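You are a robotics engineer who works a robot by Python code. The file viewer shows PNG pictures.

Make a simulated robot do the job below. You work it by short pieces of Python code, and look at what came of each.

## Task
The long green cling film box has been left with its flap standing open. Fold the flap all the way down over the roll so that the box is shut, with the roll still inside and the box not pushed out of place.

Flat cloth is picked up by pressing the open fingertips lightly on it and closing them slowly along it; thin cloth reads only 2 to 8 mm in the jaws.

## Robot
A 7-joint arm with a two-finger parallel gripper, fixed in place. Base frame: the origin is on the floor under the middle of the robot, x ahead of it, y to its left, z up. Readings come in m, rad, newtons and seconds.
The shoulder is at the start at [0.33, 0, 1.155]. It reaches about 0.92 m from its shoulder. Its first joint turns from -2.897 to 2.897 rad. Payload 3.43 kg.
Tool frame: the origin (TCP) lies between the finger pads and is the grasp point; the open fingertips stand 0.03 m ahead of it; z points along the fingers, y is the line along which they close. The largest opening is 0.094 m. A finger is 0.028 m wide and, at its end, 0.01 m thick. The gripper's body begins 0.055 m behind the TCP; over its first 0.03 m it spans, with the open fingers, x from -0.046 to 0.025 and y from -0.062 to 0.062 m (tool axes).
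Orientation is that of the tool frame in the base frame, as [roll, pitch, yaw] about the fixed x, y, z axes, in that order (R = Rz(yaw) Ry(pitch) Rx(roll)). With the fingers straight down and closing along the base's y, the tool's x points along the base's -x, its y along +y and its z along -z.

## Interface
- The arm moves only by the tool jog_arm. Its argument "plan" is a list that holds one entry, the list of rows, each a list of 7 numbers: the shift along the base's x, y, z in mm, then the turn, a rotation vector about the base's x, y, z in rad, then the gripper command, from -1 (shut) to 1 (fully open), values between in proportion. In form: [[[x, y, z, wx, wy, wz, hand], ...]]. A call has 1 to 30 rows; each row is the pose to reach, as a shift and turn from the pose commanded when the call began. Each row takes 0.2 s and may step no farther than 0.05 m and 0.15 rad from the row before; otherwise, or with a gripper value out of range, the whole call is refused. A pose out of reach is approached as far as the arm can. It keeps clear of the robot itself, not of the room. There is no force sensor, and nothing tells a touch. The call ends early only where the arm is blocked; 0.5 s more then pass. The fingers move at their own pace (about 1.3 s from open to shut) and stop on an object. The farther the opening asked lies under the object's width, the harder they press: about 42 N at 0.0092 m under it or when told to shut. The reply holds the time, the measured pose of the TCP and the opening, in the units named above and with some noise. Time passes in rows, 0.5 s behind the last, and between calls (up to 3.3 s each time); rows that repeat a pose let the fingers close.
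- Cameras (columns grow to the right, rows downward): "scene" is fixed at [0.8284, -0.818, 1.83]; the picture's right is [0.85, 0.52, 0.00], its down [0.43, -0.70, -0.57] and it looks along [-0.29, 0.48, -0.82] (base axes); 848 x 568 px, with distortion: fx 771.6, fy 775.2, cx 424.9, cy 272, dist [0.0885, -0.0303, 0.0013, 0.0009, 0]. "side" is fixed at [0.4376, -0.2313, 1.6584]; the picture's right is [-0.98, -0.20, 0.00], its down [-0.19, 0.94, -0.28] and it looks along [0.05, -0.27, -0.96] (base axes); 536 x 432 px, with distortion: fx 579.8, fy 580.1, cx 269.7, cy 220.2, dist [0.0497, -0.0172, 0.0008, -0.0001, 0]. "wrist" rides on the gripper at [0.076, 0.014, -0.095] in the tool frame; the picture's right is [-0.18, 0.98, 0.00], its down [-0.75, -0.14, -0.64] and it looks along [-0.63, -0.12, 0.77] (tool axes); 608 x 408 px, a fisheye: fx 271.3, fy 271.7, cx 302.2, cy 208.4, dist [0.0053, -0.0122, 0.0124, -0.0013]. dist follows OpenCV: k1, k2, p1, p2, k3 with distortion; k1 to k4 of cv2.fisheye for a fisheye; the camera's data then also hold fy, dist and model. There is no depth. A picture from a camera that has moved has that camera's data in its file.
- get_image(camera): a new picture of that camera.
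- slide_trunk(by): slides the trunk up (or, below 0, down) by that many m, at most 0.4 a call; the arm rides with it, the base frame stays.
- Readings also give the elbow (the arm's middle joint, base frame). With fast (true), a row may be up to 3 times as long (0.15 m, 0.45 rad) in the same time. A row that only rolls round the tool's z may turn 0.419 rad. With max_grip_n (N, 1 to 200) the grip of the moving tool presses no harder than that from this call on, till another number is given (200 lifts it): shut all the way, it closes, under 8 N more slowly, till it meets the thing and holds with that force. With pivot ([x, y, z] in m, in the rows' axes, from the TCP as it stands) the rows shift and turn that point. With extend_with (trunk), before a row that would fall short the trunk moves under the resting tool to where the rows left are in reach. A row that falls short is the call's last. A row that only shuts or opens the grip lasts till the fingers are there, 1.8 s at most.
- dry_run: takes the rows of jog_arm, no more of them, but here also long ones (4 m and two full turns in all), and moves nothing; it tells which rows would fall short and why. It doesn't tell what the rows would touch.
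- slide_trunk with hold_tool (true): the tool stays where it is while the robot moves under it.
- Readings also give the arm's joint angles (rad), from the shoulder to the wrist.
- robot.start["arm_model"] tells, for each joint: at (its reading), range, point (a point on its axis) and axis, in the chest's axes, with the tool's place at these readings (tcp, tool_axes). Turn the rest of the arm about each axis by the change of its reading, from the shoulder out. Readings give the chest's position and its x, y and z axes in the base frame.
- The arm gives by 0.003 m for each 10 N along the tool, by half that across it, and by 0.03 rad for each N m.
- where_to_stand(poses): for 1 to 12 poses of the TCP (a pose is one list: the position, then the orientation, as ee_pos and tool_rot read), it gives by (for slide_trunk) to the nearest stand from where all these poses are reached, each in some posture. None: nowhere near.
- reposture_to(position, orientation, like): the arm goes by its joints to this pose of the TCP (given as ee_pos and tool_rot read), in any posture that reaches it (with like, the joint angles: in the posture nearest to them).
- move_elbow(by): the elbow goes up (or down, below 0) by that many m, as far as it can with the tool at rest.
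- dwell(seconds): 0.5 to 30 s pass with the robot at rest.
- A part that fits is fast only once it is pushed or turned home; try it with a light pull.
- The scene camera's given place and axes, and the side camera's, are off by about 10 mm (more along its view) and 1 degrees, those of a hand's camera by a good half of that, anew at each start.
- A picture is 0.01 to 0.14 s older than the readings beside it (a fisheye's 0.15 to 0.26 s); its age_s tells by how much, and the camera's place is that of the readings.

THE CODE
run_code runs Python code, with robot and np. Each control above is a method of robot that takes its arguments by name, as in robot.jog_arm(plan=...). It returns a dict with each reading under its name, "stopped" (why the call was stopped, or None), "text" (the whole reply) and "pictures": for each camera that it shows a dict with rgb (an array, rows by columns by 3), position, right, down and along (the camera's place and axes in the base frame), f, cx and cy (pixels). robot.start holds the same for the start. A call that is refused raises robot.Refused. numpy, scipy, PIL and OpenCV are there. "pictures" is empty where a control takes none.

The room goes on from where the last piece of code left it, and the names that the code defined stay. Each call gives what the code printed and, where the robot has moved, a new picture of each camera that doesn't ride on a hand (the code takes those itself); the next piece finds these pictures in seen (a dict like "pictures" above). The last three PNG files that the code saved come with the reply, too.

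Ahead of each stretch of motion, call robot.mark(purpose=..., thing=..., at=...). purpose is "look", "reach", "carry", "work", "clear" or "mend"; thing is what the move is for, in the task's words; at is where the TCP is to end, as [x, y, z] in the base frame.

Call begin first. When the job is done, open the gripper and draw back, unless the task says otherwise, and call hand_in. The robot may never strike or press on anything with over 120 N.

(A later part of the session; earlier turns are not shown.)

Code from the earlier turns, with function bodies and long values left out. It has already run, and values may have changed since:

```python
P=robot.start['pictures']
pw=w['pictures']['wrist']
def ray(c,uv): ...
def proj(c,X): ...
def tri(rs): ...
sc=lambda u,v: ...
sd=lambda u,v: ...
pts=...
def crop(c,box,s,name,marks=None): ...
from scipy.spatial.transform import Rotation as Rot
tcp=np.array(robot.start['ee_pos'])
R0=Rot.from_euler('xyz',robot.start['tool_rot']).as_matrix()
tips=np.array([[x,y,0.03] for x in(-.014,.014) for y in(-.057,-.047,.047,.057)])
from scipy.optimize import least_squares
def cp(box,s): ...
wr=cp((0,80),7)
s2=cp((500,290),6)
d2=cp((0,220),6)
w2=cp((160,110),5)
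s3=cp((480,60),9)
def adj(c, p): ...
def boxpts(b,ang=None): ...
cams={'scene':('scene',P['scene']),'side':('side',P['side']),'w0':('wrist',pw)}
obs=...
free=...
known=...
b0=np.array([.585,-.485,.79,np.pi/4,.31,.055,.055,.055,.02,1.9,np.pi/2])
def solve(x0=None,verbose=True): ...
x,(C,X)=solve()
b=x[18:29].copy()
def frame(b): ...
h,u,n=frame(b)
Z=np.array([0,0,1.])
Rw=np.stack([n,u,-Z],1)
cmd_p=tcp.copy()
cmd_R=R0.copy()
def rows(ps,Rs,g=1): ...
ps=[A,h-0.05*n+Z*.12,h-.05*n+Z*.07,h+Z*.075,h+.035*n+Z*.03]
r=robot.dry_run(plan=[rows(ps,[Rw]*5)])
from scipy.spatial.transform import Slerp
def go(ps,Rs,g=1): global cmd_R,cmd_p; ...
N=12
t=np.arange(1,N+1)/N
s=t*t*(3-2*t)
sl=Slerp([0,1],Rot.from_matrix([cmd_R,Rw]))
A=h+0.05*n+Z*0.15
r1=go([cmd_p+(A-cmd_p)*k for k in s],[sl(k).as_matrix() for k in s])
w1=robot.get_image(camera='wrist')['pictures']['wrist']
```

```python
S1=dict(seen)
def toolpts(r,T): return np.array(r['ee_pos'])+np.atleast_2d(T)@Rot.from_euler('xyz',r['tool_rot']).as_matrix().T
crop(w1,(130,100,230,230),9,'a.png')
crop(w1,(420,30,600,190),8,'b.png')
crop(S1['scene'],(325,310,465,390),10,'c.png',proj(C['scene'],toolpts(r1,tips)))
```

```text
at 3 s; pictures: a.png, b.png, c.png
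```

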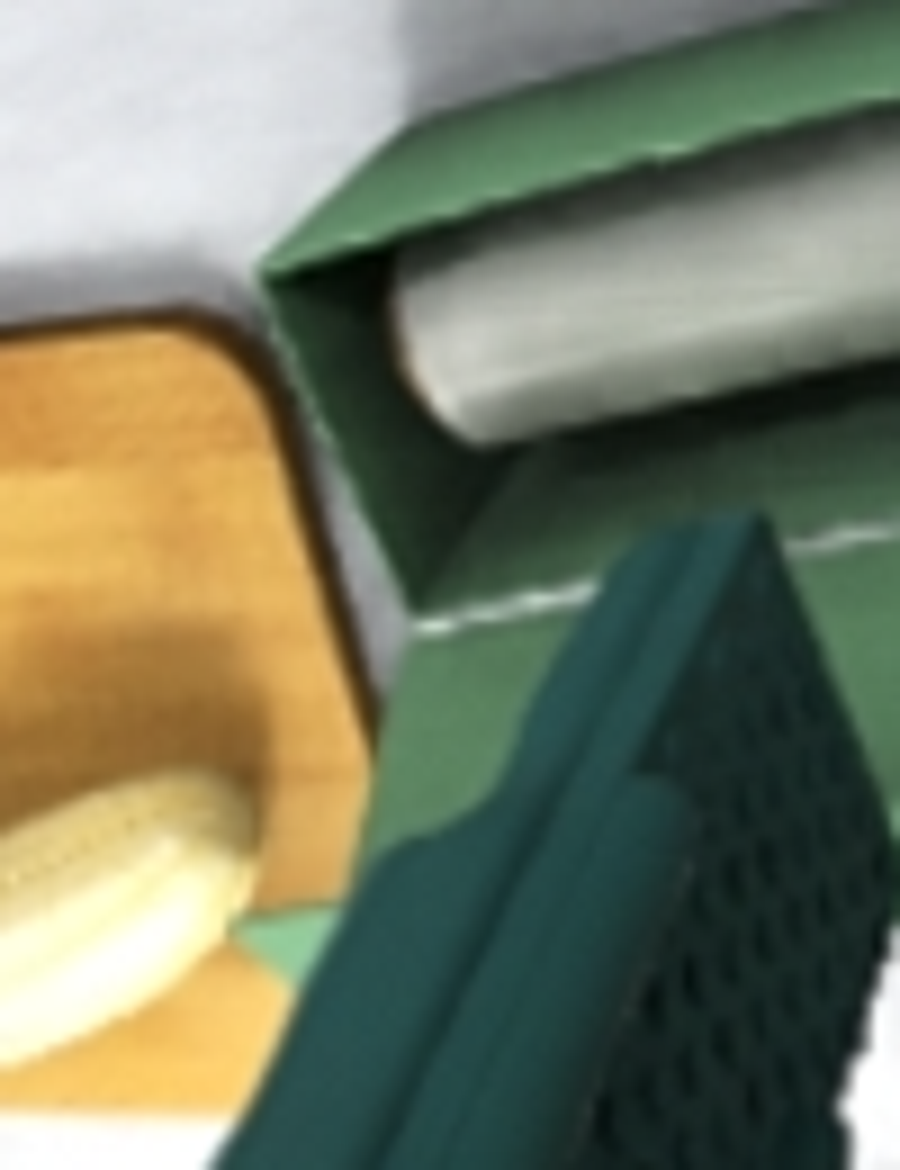

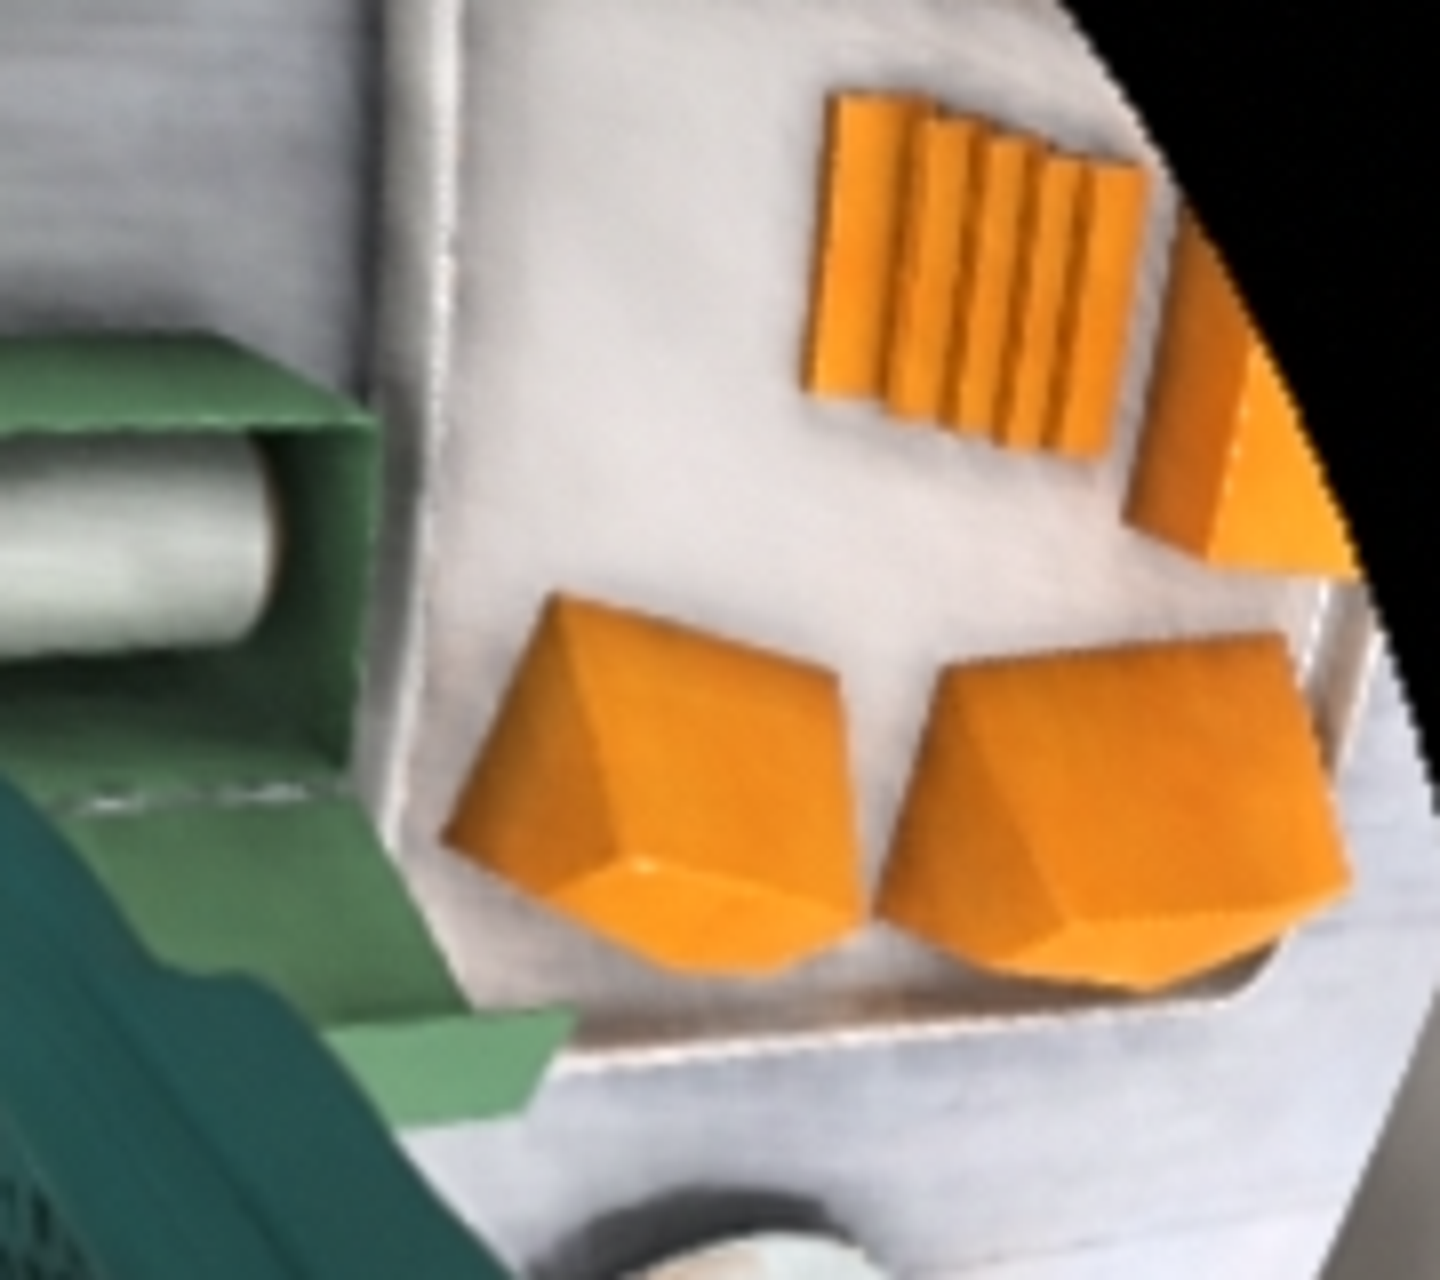

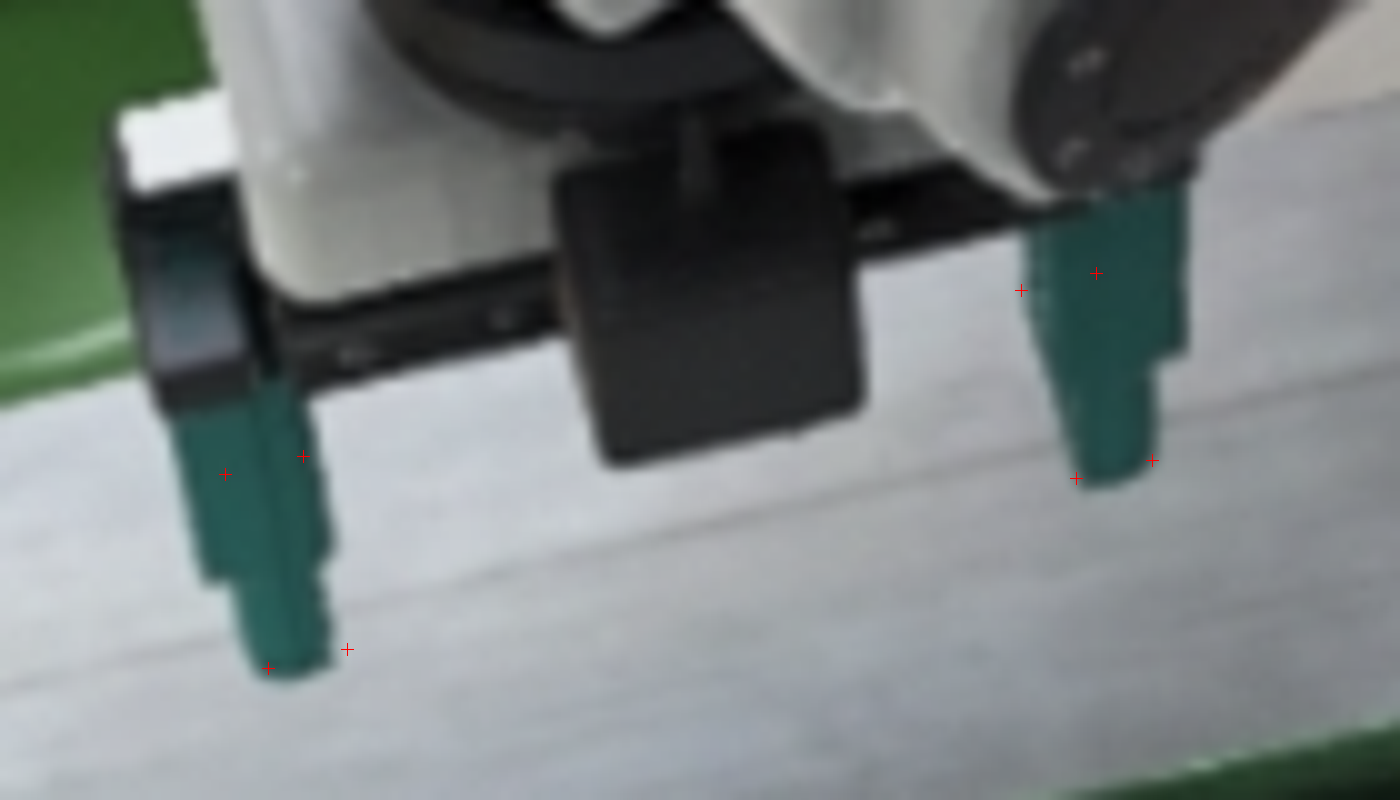

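```python
crop(S1['side'],(155,120,295,245),9,'a.png',proj(C['side'],toolpts(r1,tips)))
```

```text
at 3 s; pictures: a.png
```

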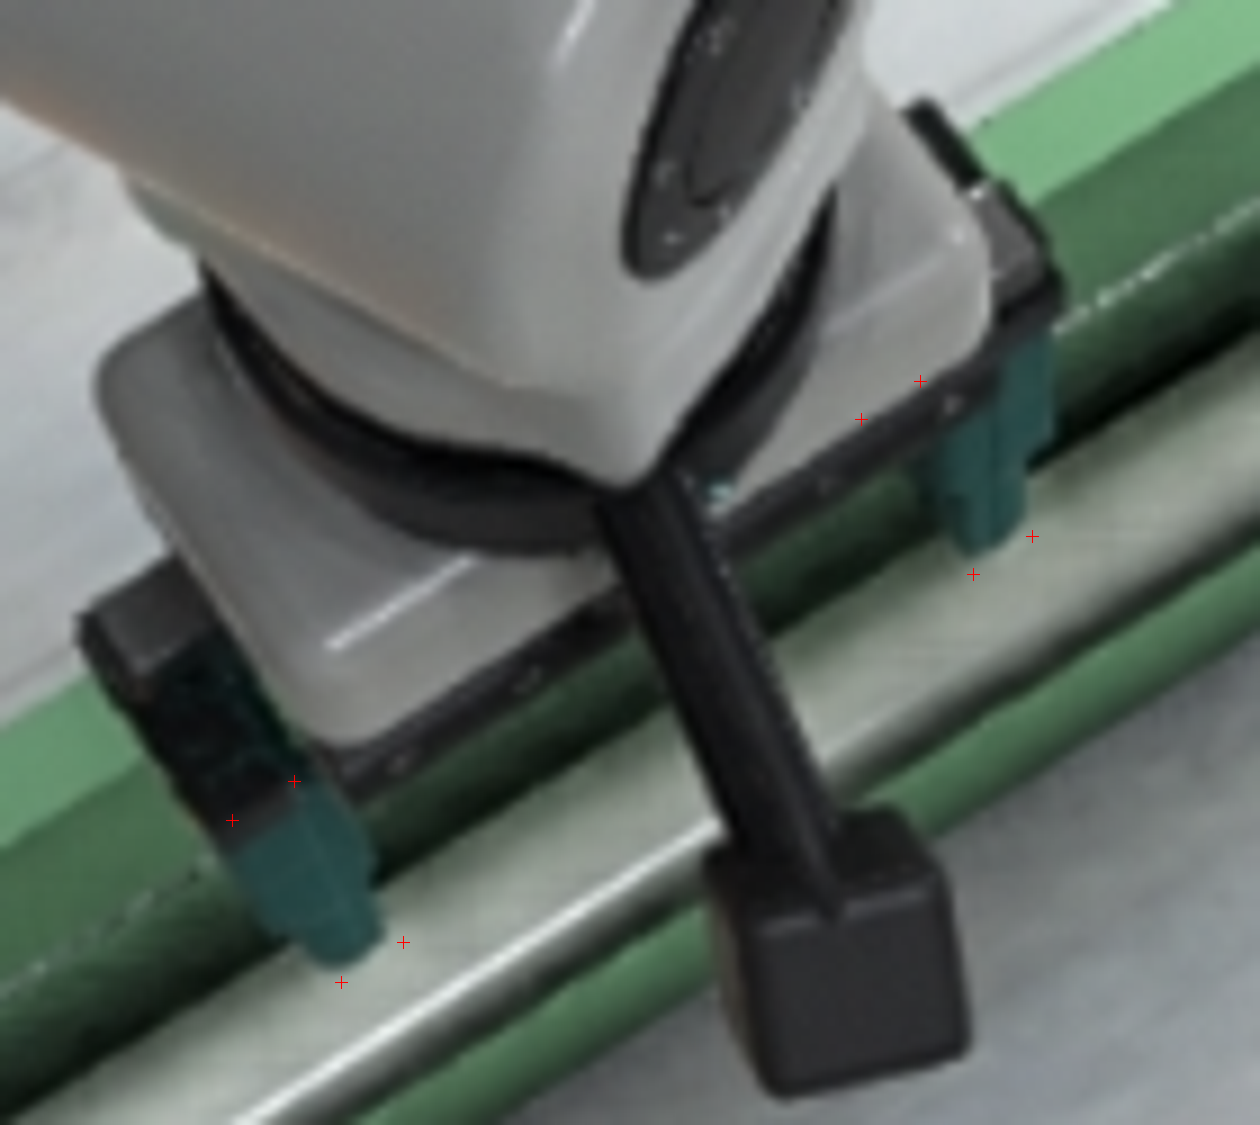

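```python
cams['w1']=('wrist',w1)
a1=cp((130,100),9);a2=cp((420,30),8);a3=cp((325,310),10);a4=cp((155,120),9)
obs=[o for o in obs if not(o[0]=='side' and o[1]=='ftT')]
obs+=[('side','ftT',sd(290,957),.8)]
obs+=[('w1','fbB',a1(410,125),.6),('w1','ftB',a1(256,268),.5),('w1','hB',a1(412,625),.6),('w1','lipB',a1(228,920),.6),
('w1','fbT',a2(212,330),.6),('w1','ftT',a2(380,416),.5),('w1','hT',a2(352,785),.6),('w1','lipT',a2(580,1008),.5),('w1','foldT',a2(524,1113),.5)]
for k,v in dict(p1=(553,590),p2=(440,840),p3=(838,672),p4=(943,662),p5=(872,917),p6=(1102,460),p7=(1147,163)).items():
    obs.append(('w1',k,a2(*v),.7));free[k].append(('w1',a2(*v)))
yi=.0485;yo=.0585
known=[('scene',tcp+R0@np.array([.014,-yo,.03]),s3(230,878),1.2),('scene',tcp+R0@np.array([-.014,-yo,.03]),s3(395,948),1.2),('scene',tcp+R0@np.array([-.014,yi,.03]),s3(698,518),1.2),
('w0',tcp+R0@np.array([.014,-yi,.03]),w2(273,233),2),('w0',tcp+R0@np.array([-.014,-yi,.03]),w2(356,440),2),('w0',tcp+R0@np.array([.014,yi,.03]),w2(1211,84),2),('w0',tcp+R0@np.array([-.014,yi,.03]),w2(1207,318),2),
('scene',toolpts(r1,[-.014,-yi,.03])[0],a3(335,668),.8),('scene',toolpts(r1,[-.014,yi,.03])[0],a3(1080,492),.8),
('side',toolpts(r1,[.014,-yi,.03])[0],a4(968,562),.8),('side',toolpts(r1,[.014,yi,.03])[0],a4(388,938),.8)]
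x,(C,X)=solve()
b=x[18:29].copy();h,u,n=frame(b);print(h,u,n)
```

```text
cams [[-0.0029 -0.0008  0.0106  0.0005 -0.0121  0.012 ]
 [ 0.0013  0.0022  0.0149 -0.0025 -0.0024  0.0026]
 [-0.0035  0.0004  0.0085 -0.0063  0.0009 -0.0038]]
box [ 0.5736 -0.4803  0.8013  0.7878  0.309   0.0493  0.045   0.054   0.0195
  1.9219  1.5921]
sd [0.0007 0.0007 0.0013 0.0021 0.0008 0.0005 0.0008 0.0007 0.0006 0.0128
 0.0324]
w0 ftT [0.3 1.8]
w0 foldB [0.9 1.2]
side ftT [-1.2  0.7]
scene [ 0.55480129 -0.02930948  1.03098528] [ 0.8 -1.1]
w0 [ 0.52680131 -0.02932608  1.03095728] [ 2.6 -1.7]
w0 [ 0.55480129 -0.02930948  1.03098528] [ 2.4 -1. ]
scene [ 0.51382992 -0.49315285  0.96268845] [-1.1  1. ]
side [ 0.49381816 -0.47356896  0.96266045] [ 1.7 -0.6]
[ 0.5736354  -0.48028897  0.84632579] [0.70537734 0.708832   0.        ] [-0.708832    0.70537734  0.        ]
at 3 s; pictures: none, as the robot has not moved
```

```python
Rw=np.stack([n,u,-Z],1)
def K2tcp(s,z): return h+(s-0.014)*n+(z+0.03)*Z   # leading lower edge of the fingertips
Kp=[(0.052,0.118),(0.026,0.112),(-0.002,0.101),(-0.024,0.085),(-0.034,0.066),(-0.035,0.051),(-0.030,0.043)]
ps=[K2tcp(*k) for k in Kp]
robot.mark(purpose='reach',thing='flap of the cling film box',at=list(ps[-1]))
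r2=go(ps,[Rw]*len(ps))
w2p=robot.get_image(camera='wrist')['pictures']['wrist']
crop(w2p,(0,0,608,408),2,'a.png',proj(adj(w2p,x[12:18]),np.array(list(boxpts(b).values()))))
q=toolpts(r2,[.014,0,.03])[0]-h
print('K',q@n,q@u,q[2])
ok = r2['stopped'] is None and abs(q@n+.030)<.003 and abs(q[2]-.043)<.003
if ok:
    rho=0.044
    Kp=[(-0.023,0.043),(-0.016,0.043),(-0.009,0.0435),(-0.002,0.044)]+[(rho*np.cos(a),rho*np.sin(a)) for a in np.radians([83,73,63,53,43,34,26,19,14])]
    ps=[K2tcp(*k) for k in Kp]
    robot.mark(purpose='work',thing='flap of the cling film box',at=list(K2tcp(rho,0.0)))
    r3=go(ps,[Rw]*len(ps))
    w3=robot.get_image(camera='wrist')['pictures']['wrist']
    crop(w3,(0,0,608,408),3,'b.png',proj(adj(w3,x[12:18]),np.array(list(boxpts(b,np.radians(13)).values()))))
    q=toolpts(r3,[.014,0,.03])[0]-h
    print('K',q@n,q@u,q[2])
```

```text
clock: 4.8
ee_pos: [0.6053, -0.5121, 0.9206]
tool_rot: [-3.139, 0.002, 2.357]
gripper_width: 0.0939
joint angles: [0.419, 1.48, 1.564, 1.213, -1.484, -1.543, -0.848]
elbow: [0.6539, -0.1837, 1.1354]
joints allow a turn about the tool's z of: [3.84, -2.094]
trunk travel left (down, up): [-0.355, 0.255]
chest position: [0.3289, 0.0005, 1.1696]
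chest axes: [[1.0, 0.0, -0.0002], [0.0, 1.0, 0.0001], [0.0002, -0.0001, 1.0]]
cmd [ 0.6048 -0.5113  0.9193]
K -0.030943585961751213 -0.0002681413003381828 0.04424637576354573
clock: 7.8
ee_pos: [0.5539, -0.4597, 0.8867]
tool_rot: [-3.139, 0.002, 2.357]
gripper_width: 0.0939
joint angles: [0.318, 1.424, 1.614, 1.513, -1.428, -1.517, -1.052]
elbow: [0.6649, -0.1477, 1.1166]
joints allow a turn about the tool's z of: [4.014, -1.92]
trunk travel left (down, up): [-0.365, 0.245]
chest position: [0.3304, -0.0007, 1.1711]
chest axes: [[1.0, 0.0, -0.0002], [0.0, 1.0, 0.0001], [0.0002, -0.0001, 1.0]]
cmd [ 0.5533 -0.46    0.887 ]
K 0.04245215159659626 0.0006182605646096211 0.010346375763545801
at 8 s; pictures: scene, side, a.png, b.png
```

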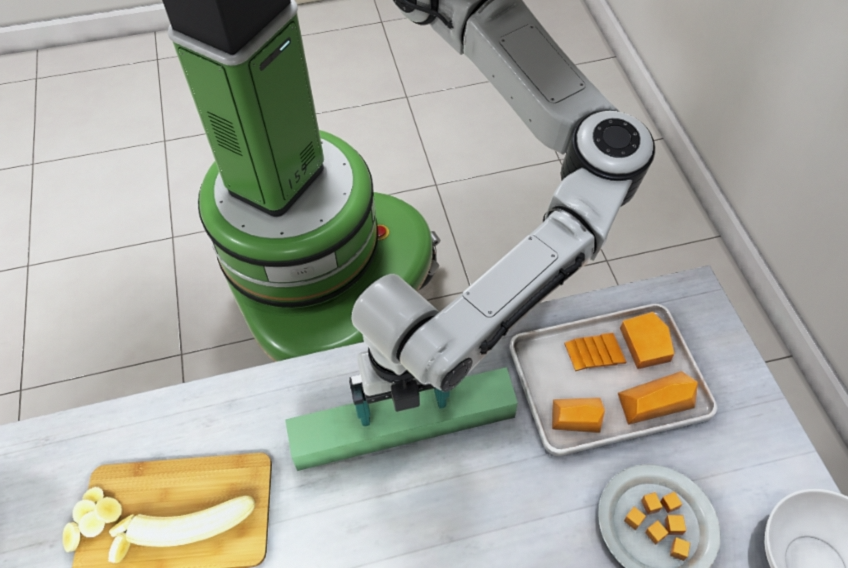

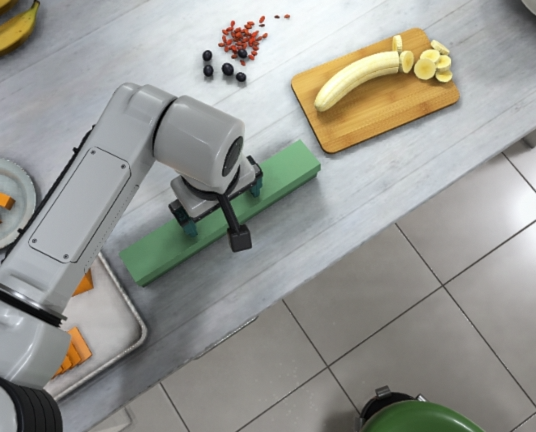

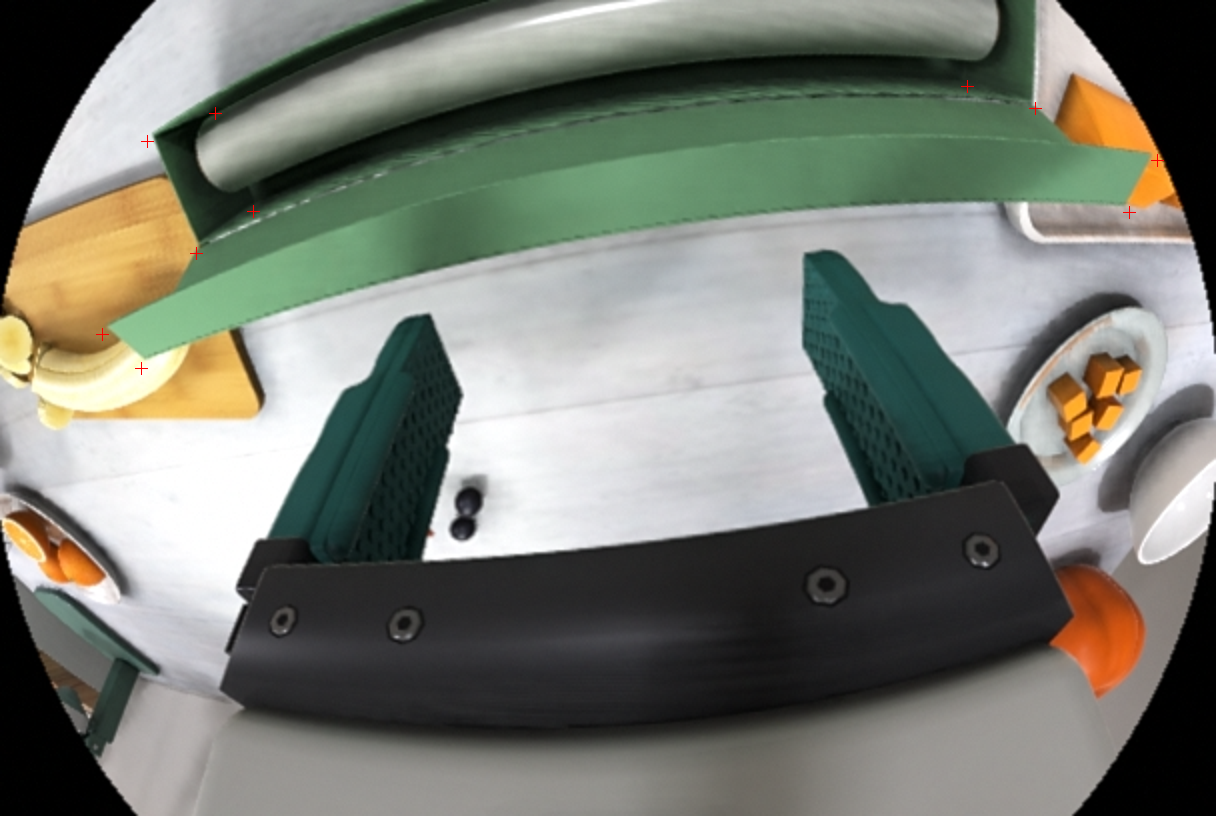

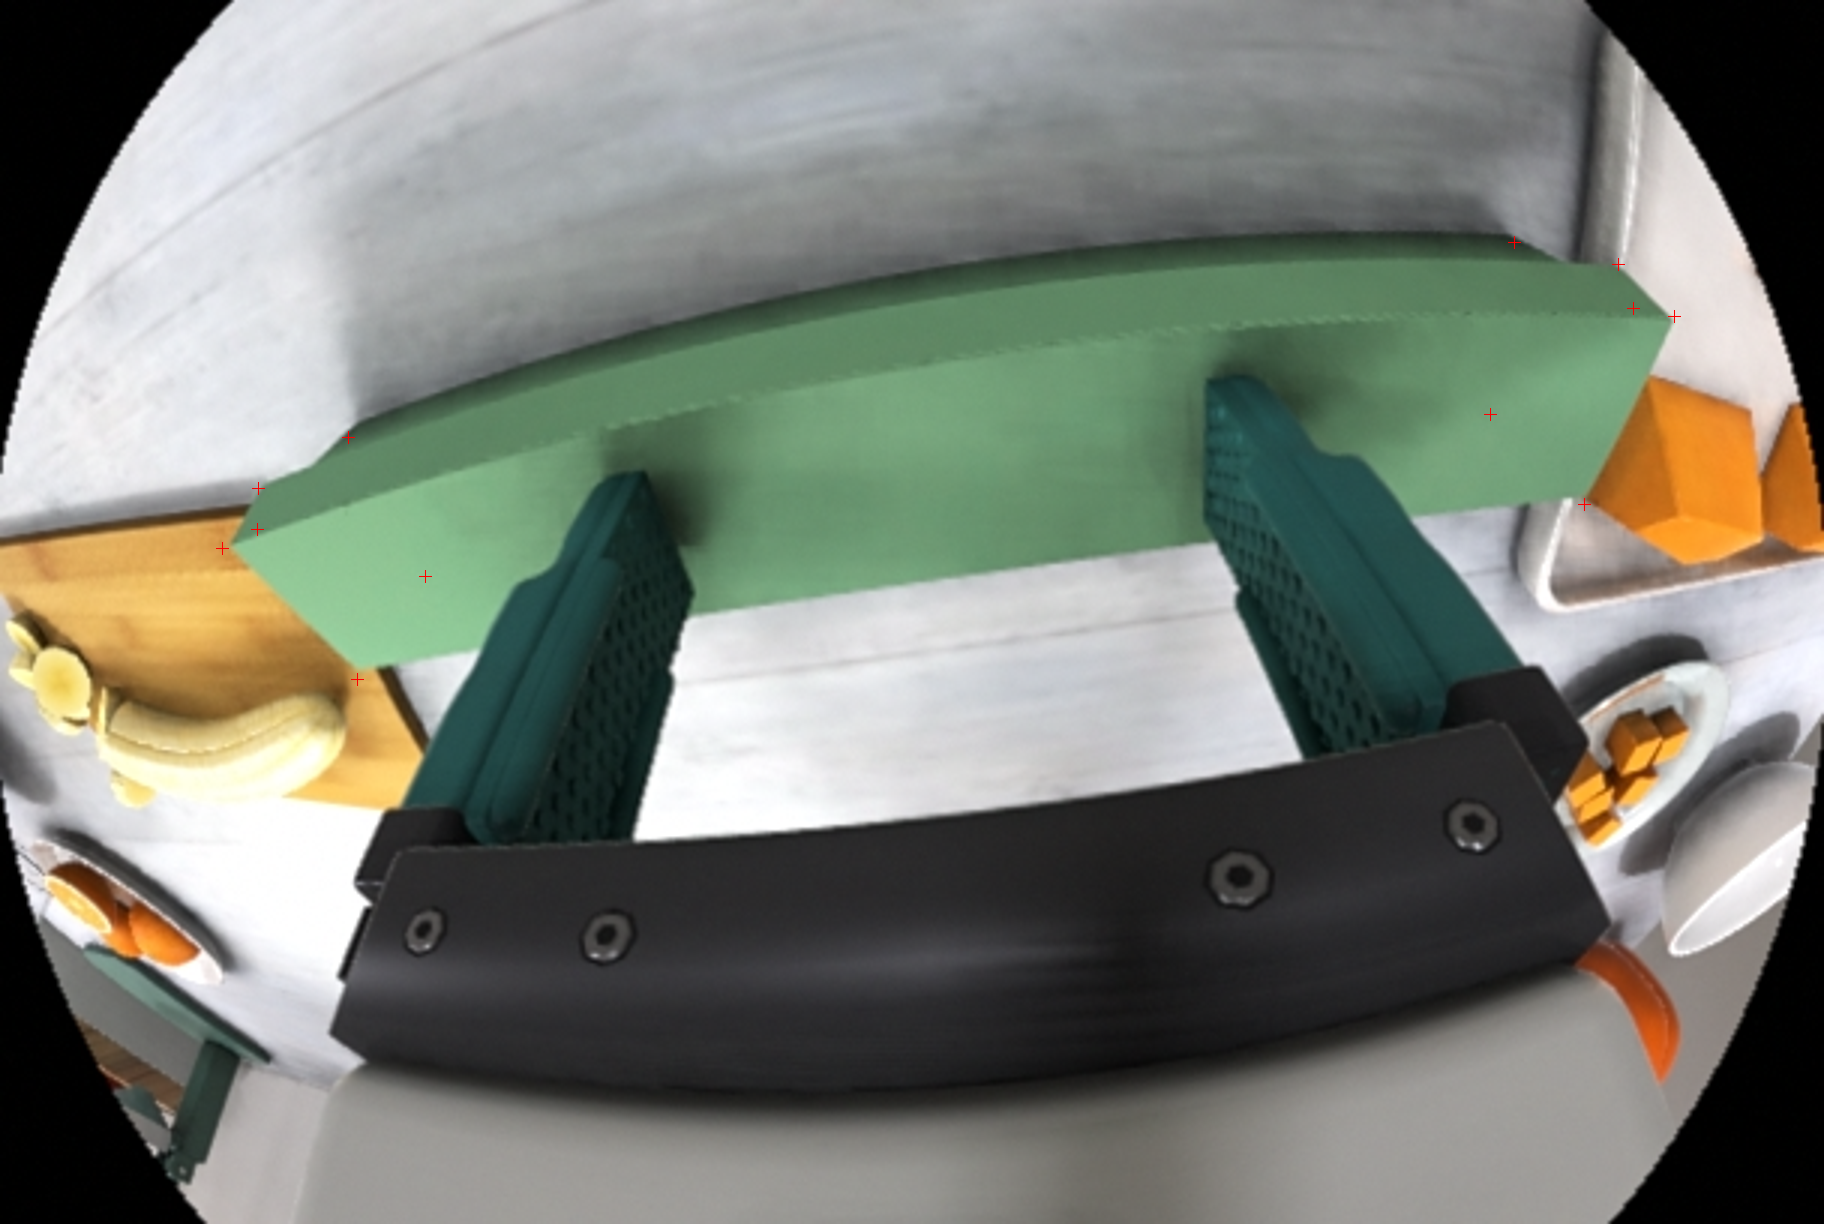

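```python
S3=dict(seen)
c2=cp((0,0),2);c3=cp((0,0),3)
cams['w2']=('wrist',w2p);cams['w3']=('wrist',w3)
obs+=[('w2','ftB',c2(153,134),.7),('w2','hB',c2(199,245),.8),('w2','hT',c2(1033,102),.8),('w2','lipB',c2(108,326),.7),('w2','foldB',c2(146,358),.7),('w2','lipT',c2(1152,153),.7),('w2','foldT',c2(1127,204),.7),
('w3','fbB',c3(354,427),.8),('w3','fbT',c3(1511,236),.8),('w3','hB',c3(359,669),1.2),('w3','hT',c3(1587,497),1.2)]
x,(C,X)=solve()
b2=x[18:29].copy();print(frame(b2)[0]-h)
for k,uv in dict(foldB=(229,544),foldT=(1673,318),lipT=(1618,265)).items():
    aa=np.radians(np.arange(0,25,.25));e=[np.linalg.norm(proj(C['w3'],boxpts(b2,a)[k])[0]-c3(*uv)) for a in aa]
    print(k,np.degrees(aa[np.argmin(e)]),min(e))
crop(S3['side'],(100,120,340,300),6,'a.png',proj(C['side'],np.array(list(boxpts(b2,np.radians(12)).values()))))
crop(S3['scene'],(270,350,530,480),6,'b.png',proj(C['scene'],np.array(list(boxpts(b2,np.radians(12)).values()))))
```

```text
cams [[ 0.0016  0.004   0.0123  0.0049 -0.0167  0.0083]
 [ 0.0008 -0.0014  0.0168 -0.0077 -0.0021 -0.0037]
 [-0.004   0.0026  0.0095  0.0065  0.0045 -0.0087]]
box [ 0.5735 -0.479   0.7997  0.7931  0.3088  0.049   0.0454  0.0533  0.0193
  1.9402  1.593 ]
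sd [0.0006 0.0006 0.0012 0.0019 0.0007 0.0004 0.0007 0.0005 0.0004 0.0097
 0.0265]
w0 ftB [ 0.5 -1.7]
w0 hB [-0.1 -1.7]
w0 ftT [0.2 1.6]
w0 foldB [ 1.4 -0.1]
side ftT [-1.3  0.7]
w1 lipT [-0.9 -1.2]
w1 foldT [-1.1 -1. ]
w2 ftB [-1.   0.8]
w2 hB [-0.4  1.2]
w2 foldB [-0.7  1.3]
w3 fbB [-0.8  1.2]
w3 hB [-0.9  1.3]
scene [ 0.55480129 -0.02930948  1.03098528] [ 1.9 -0.8]
w0 [ 0.52685873 -0.12632604  1.03101476] [-1.1 -2.7]
w0 [ 0.55485872 -0.12630945  1.03104276] [-0.6 -1.2]
w0 [ 0.52680131 -0.02932608  1.03095728] [ 3.3 -2.8]
w0 [ 0.55480129 -0.02930948  1.03098528] [ 3.  -1.5]
scene [ 0.51382992 -0.49315285  0.96268845] [-1.8  0.4]
side [ 0.49381816 -0.47356896  0.96266045] [ 2.  -0.9]
[-0.00018268  0.00131228 -0.00122707]
foldB 13.5 2.0828716374346627
foldT 15.25 2.1400392784708187
lipT 14.500000000000002 1.93098877090654
at 8 s; pictures: a.png, b.png
```

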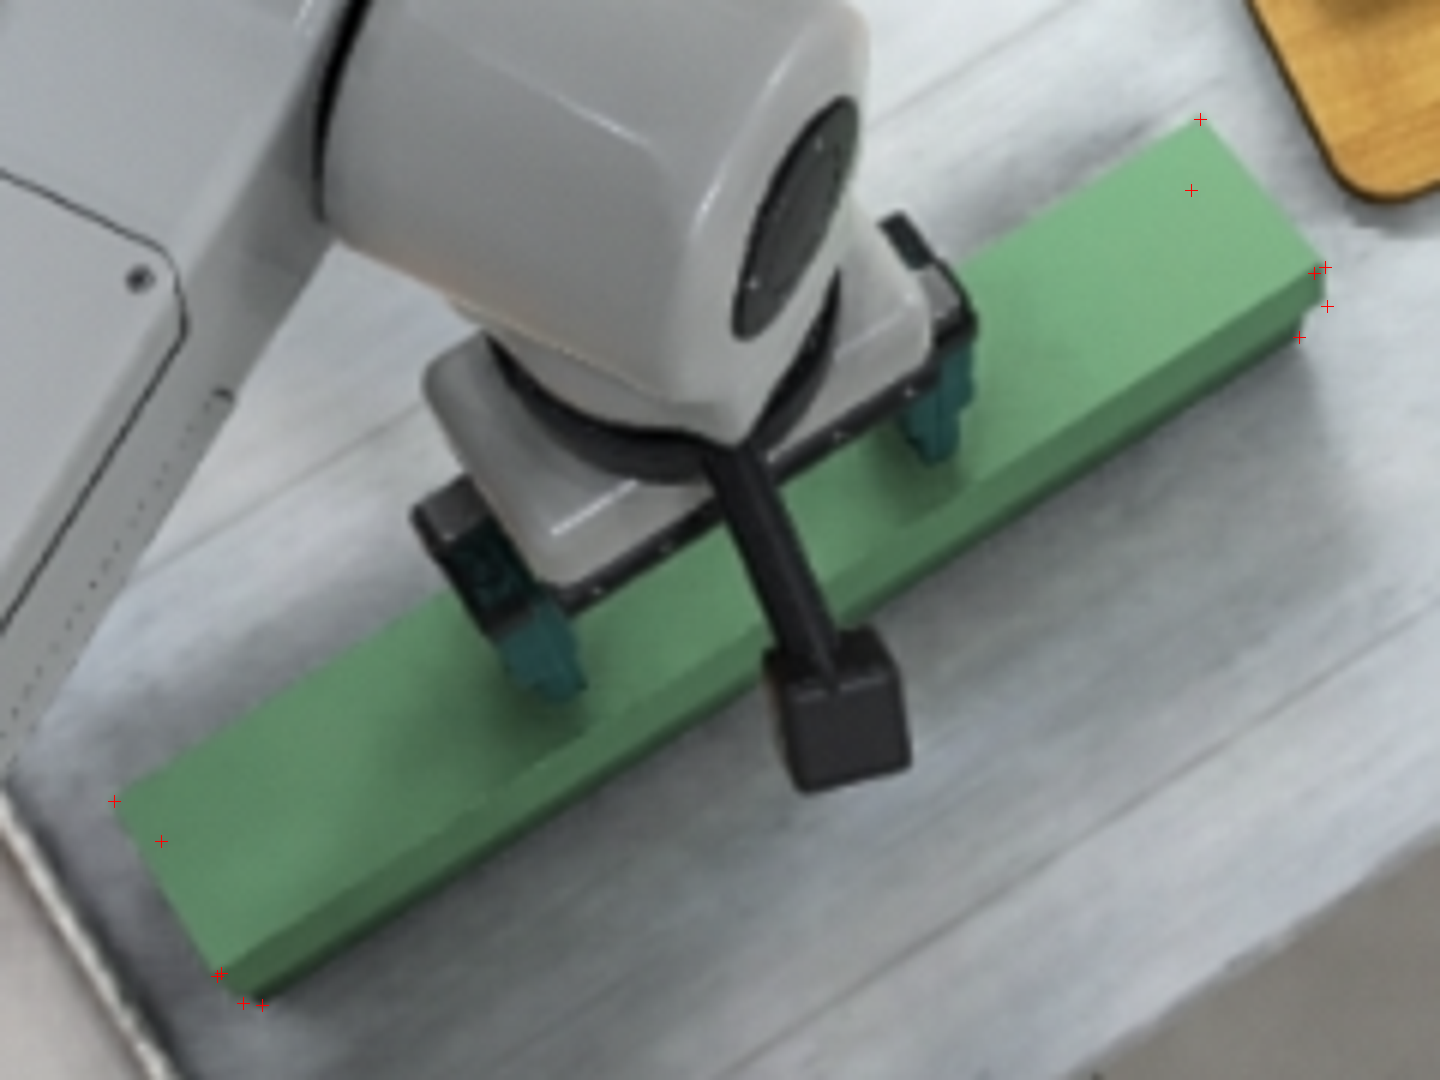

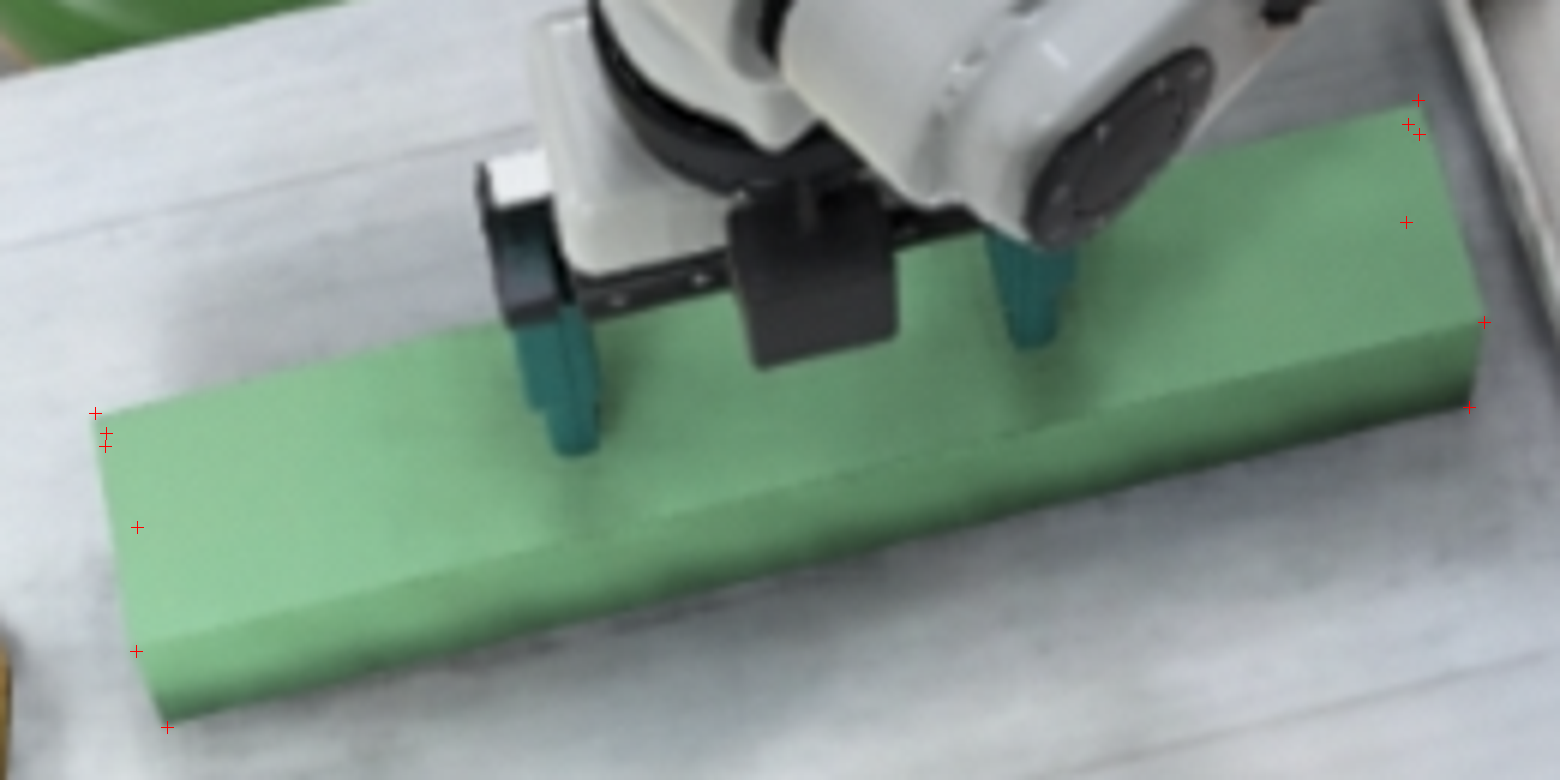

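```python
ps=[K2tcp(.0435,.0062),K2tcp(.044,.0025),K2tcp(.044,0.0),K2tcp(.044,-.0012)]
robot.mark(purpose='work',thing='flap of the cling film box',at=list(ps[-1]))
r4=go(ps,[Rw]*len(ps))
w4=robot.get_image(camera='wrist')['pictures']['wrist']
crop(w4,(0,0,608,408),3,'b.png',proj(adj(w4,x[12:18]),np.array(list(boxpts(b2,0).values()))))
q=toolpts(r4,[.014,0,.03])[0]-h
print('K',q@n,q@u,q[2])
```

```text
clock: 8.9
ee_pos: [0.5522, -0.4593, 0.878]
tool_rot: [-3.141, 0.002, 2.357]
gripper_width: 0.0939
joint angles: [0.319, 1.408, 1.623, 1.51, -1.412, -1.51, -1.052]
elbow: [0.6673, -0.1529, 1.1052]
joints allow a turn about the tool's z of: [4.014, -1.92]
trunk travel left (down, up): [-0.365, 0.245]
chest position: [0.3304, -0.0005, 1.1712]
chest axes: [[1.0, 0.0001, -0.0001], [-0.0001, 1.0, -0.0001], [0.0001, 0.0001, 1.0]]
cmd [ 0.5524 -0.4591  0.8751]
K 0.04393921851021598 -0.00023734827517728137 0.0016462802045777991
at 9 s; pictures: scene, side, b.png
```

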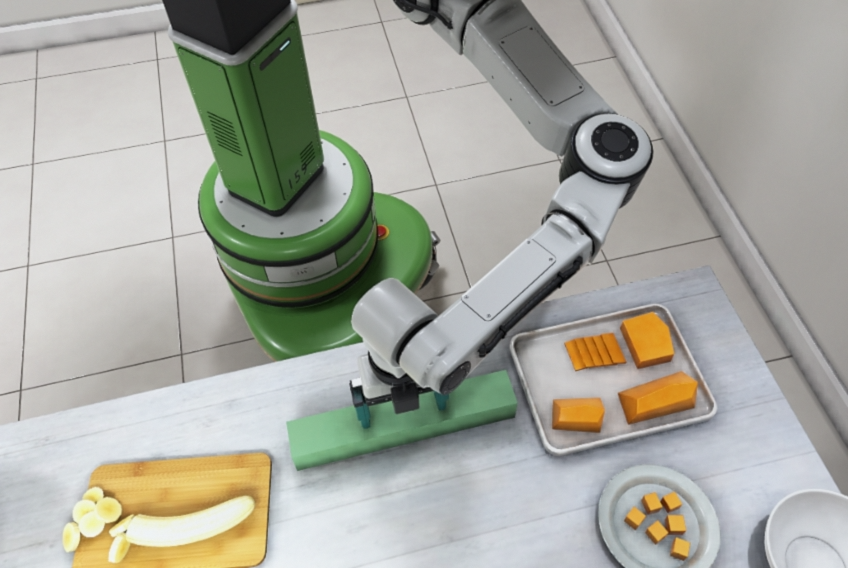

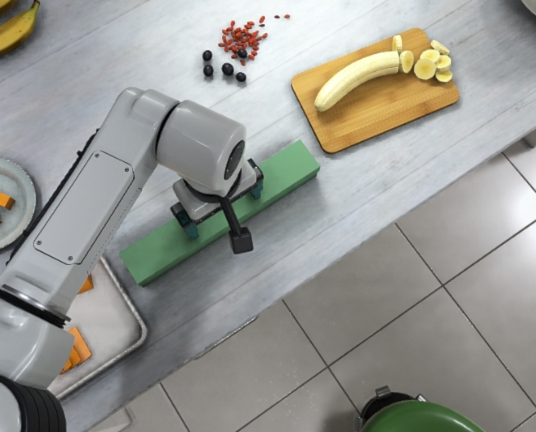

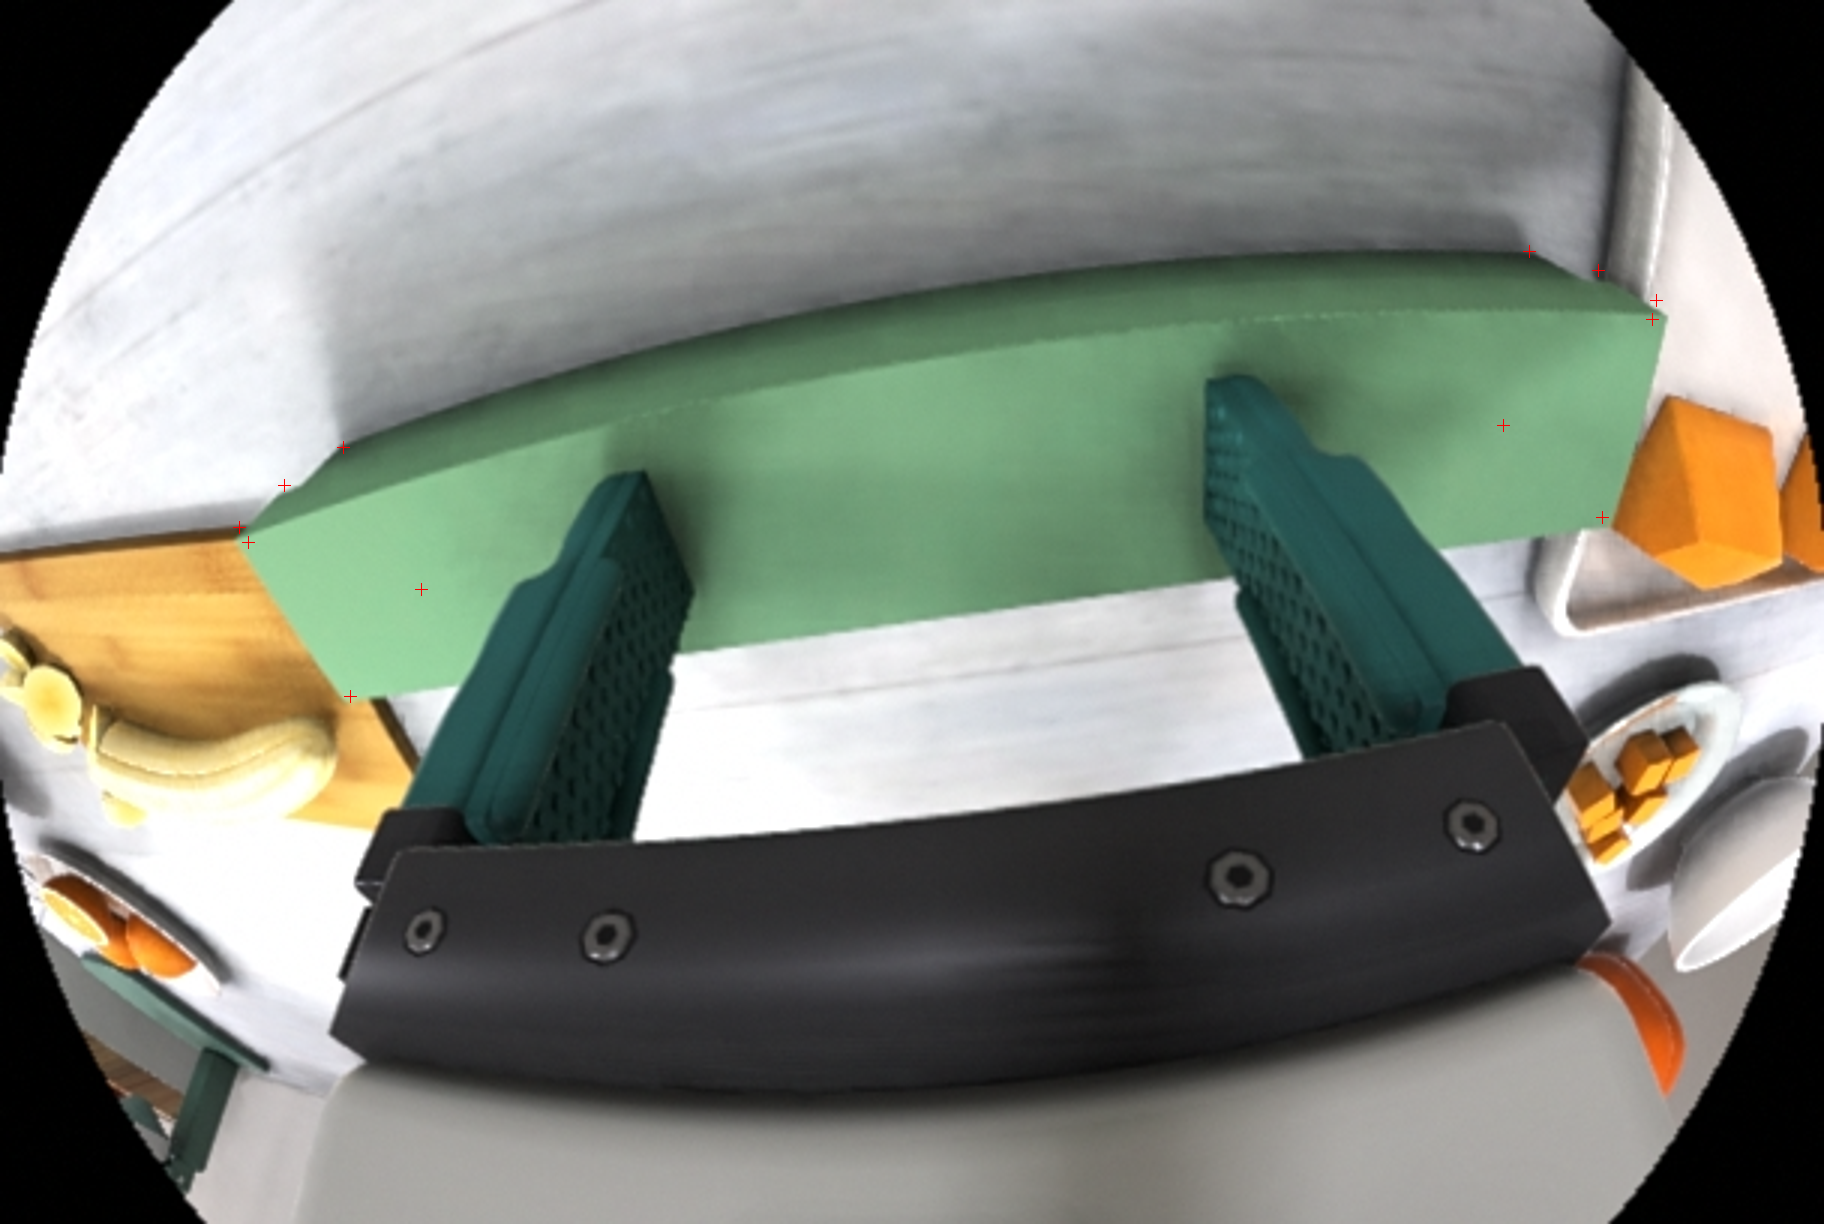

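```python
S4=dict(seen)
W4=adj(w4,x[12:18])
h2,u2,n2=frame(b2)
for k,uv,sg in [('foldB',(234,541),-1),('foldT',(1668,316),1),('hB',(344,702),-1),('hT',(1612,528),1)]:
    o,d=ray(W4,c3(*uv));t=((h2+sg*b2[4]/2*u2-o)@u2)/(d@u2);q=o+t*d
    print(k,round((q-h2)@n2,4),round(q[2],4))
crop(S4['side'],(100,120,340,300),6,'a.png')
crop(S4['scene'],(270,350,530,480),6,'b.png')
```

```text
foldB 0.0519 0.8486
foldT 0.0515 0.8494
hB 0.0006 0.848
hT -0.0002 0.8494
at 9 s; pictures: a.png, b.png
```

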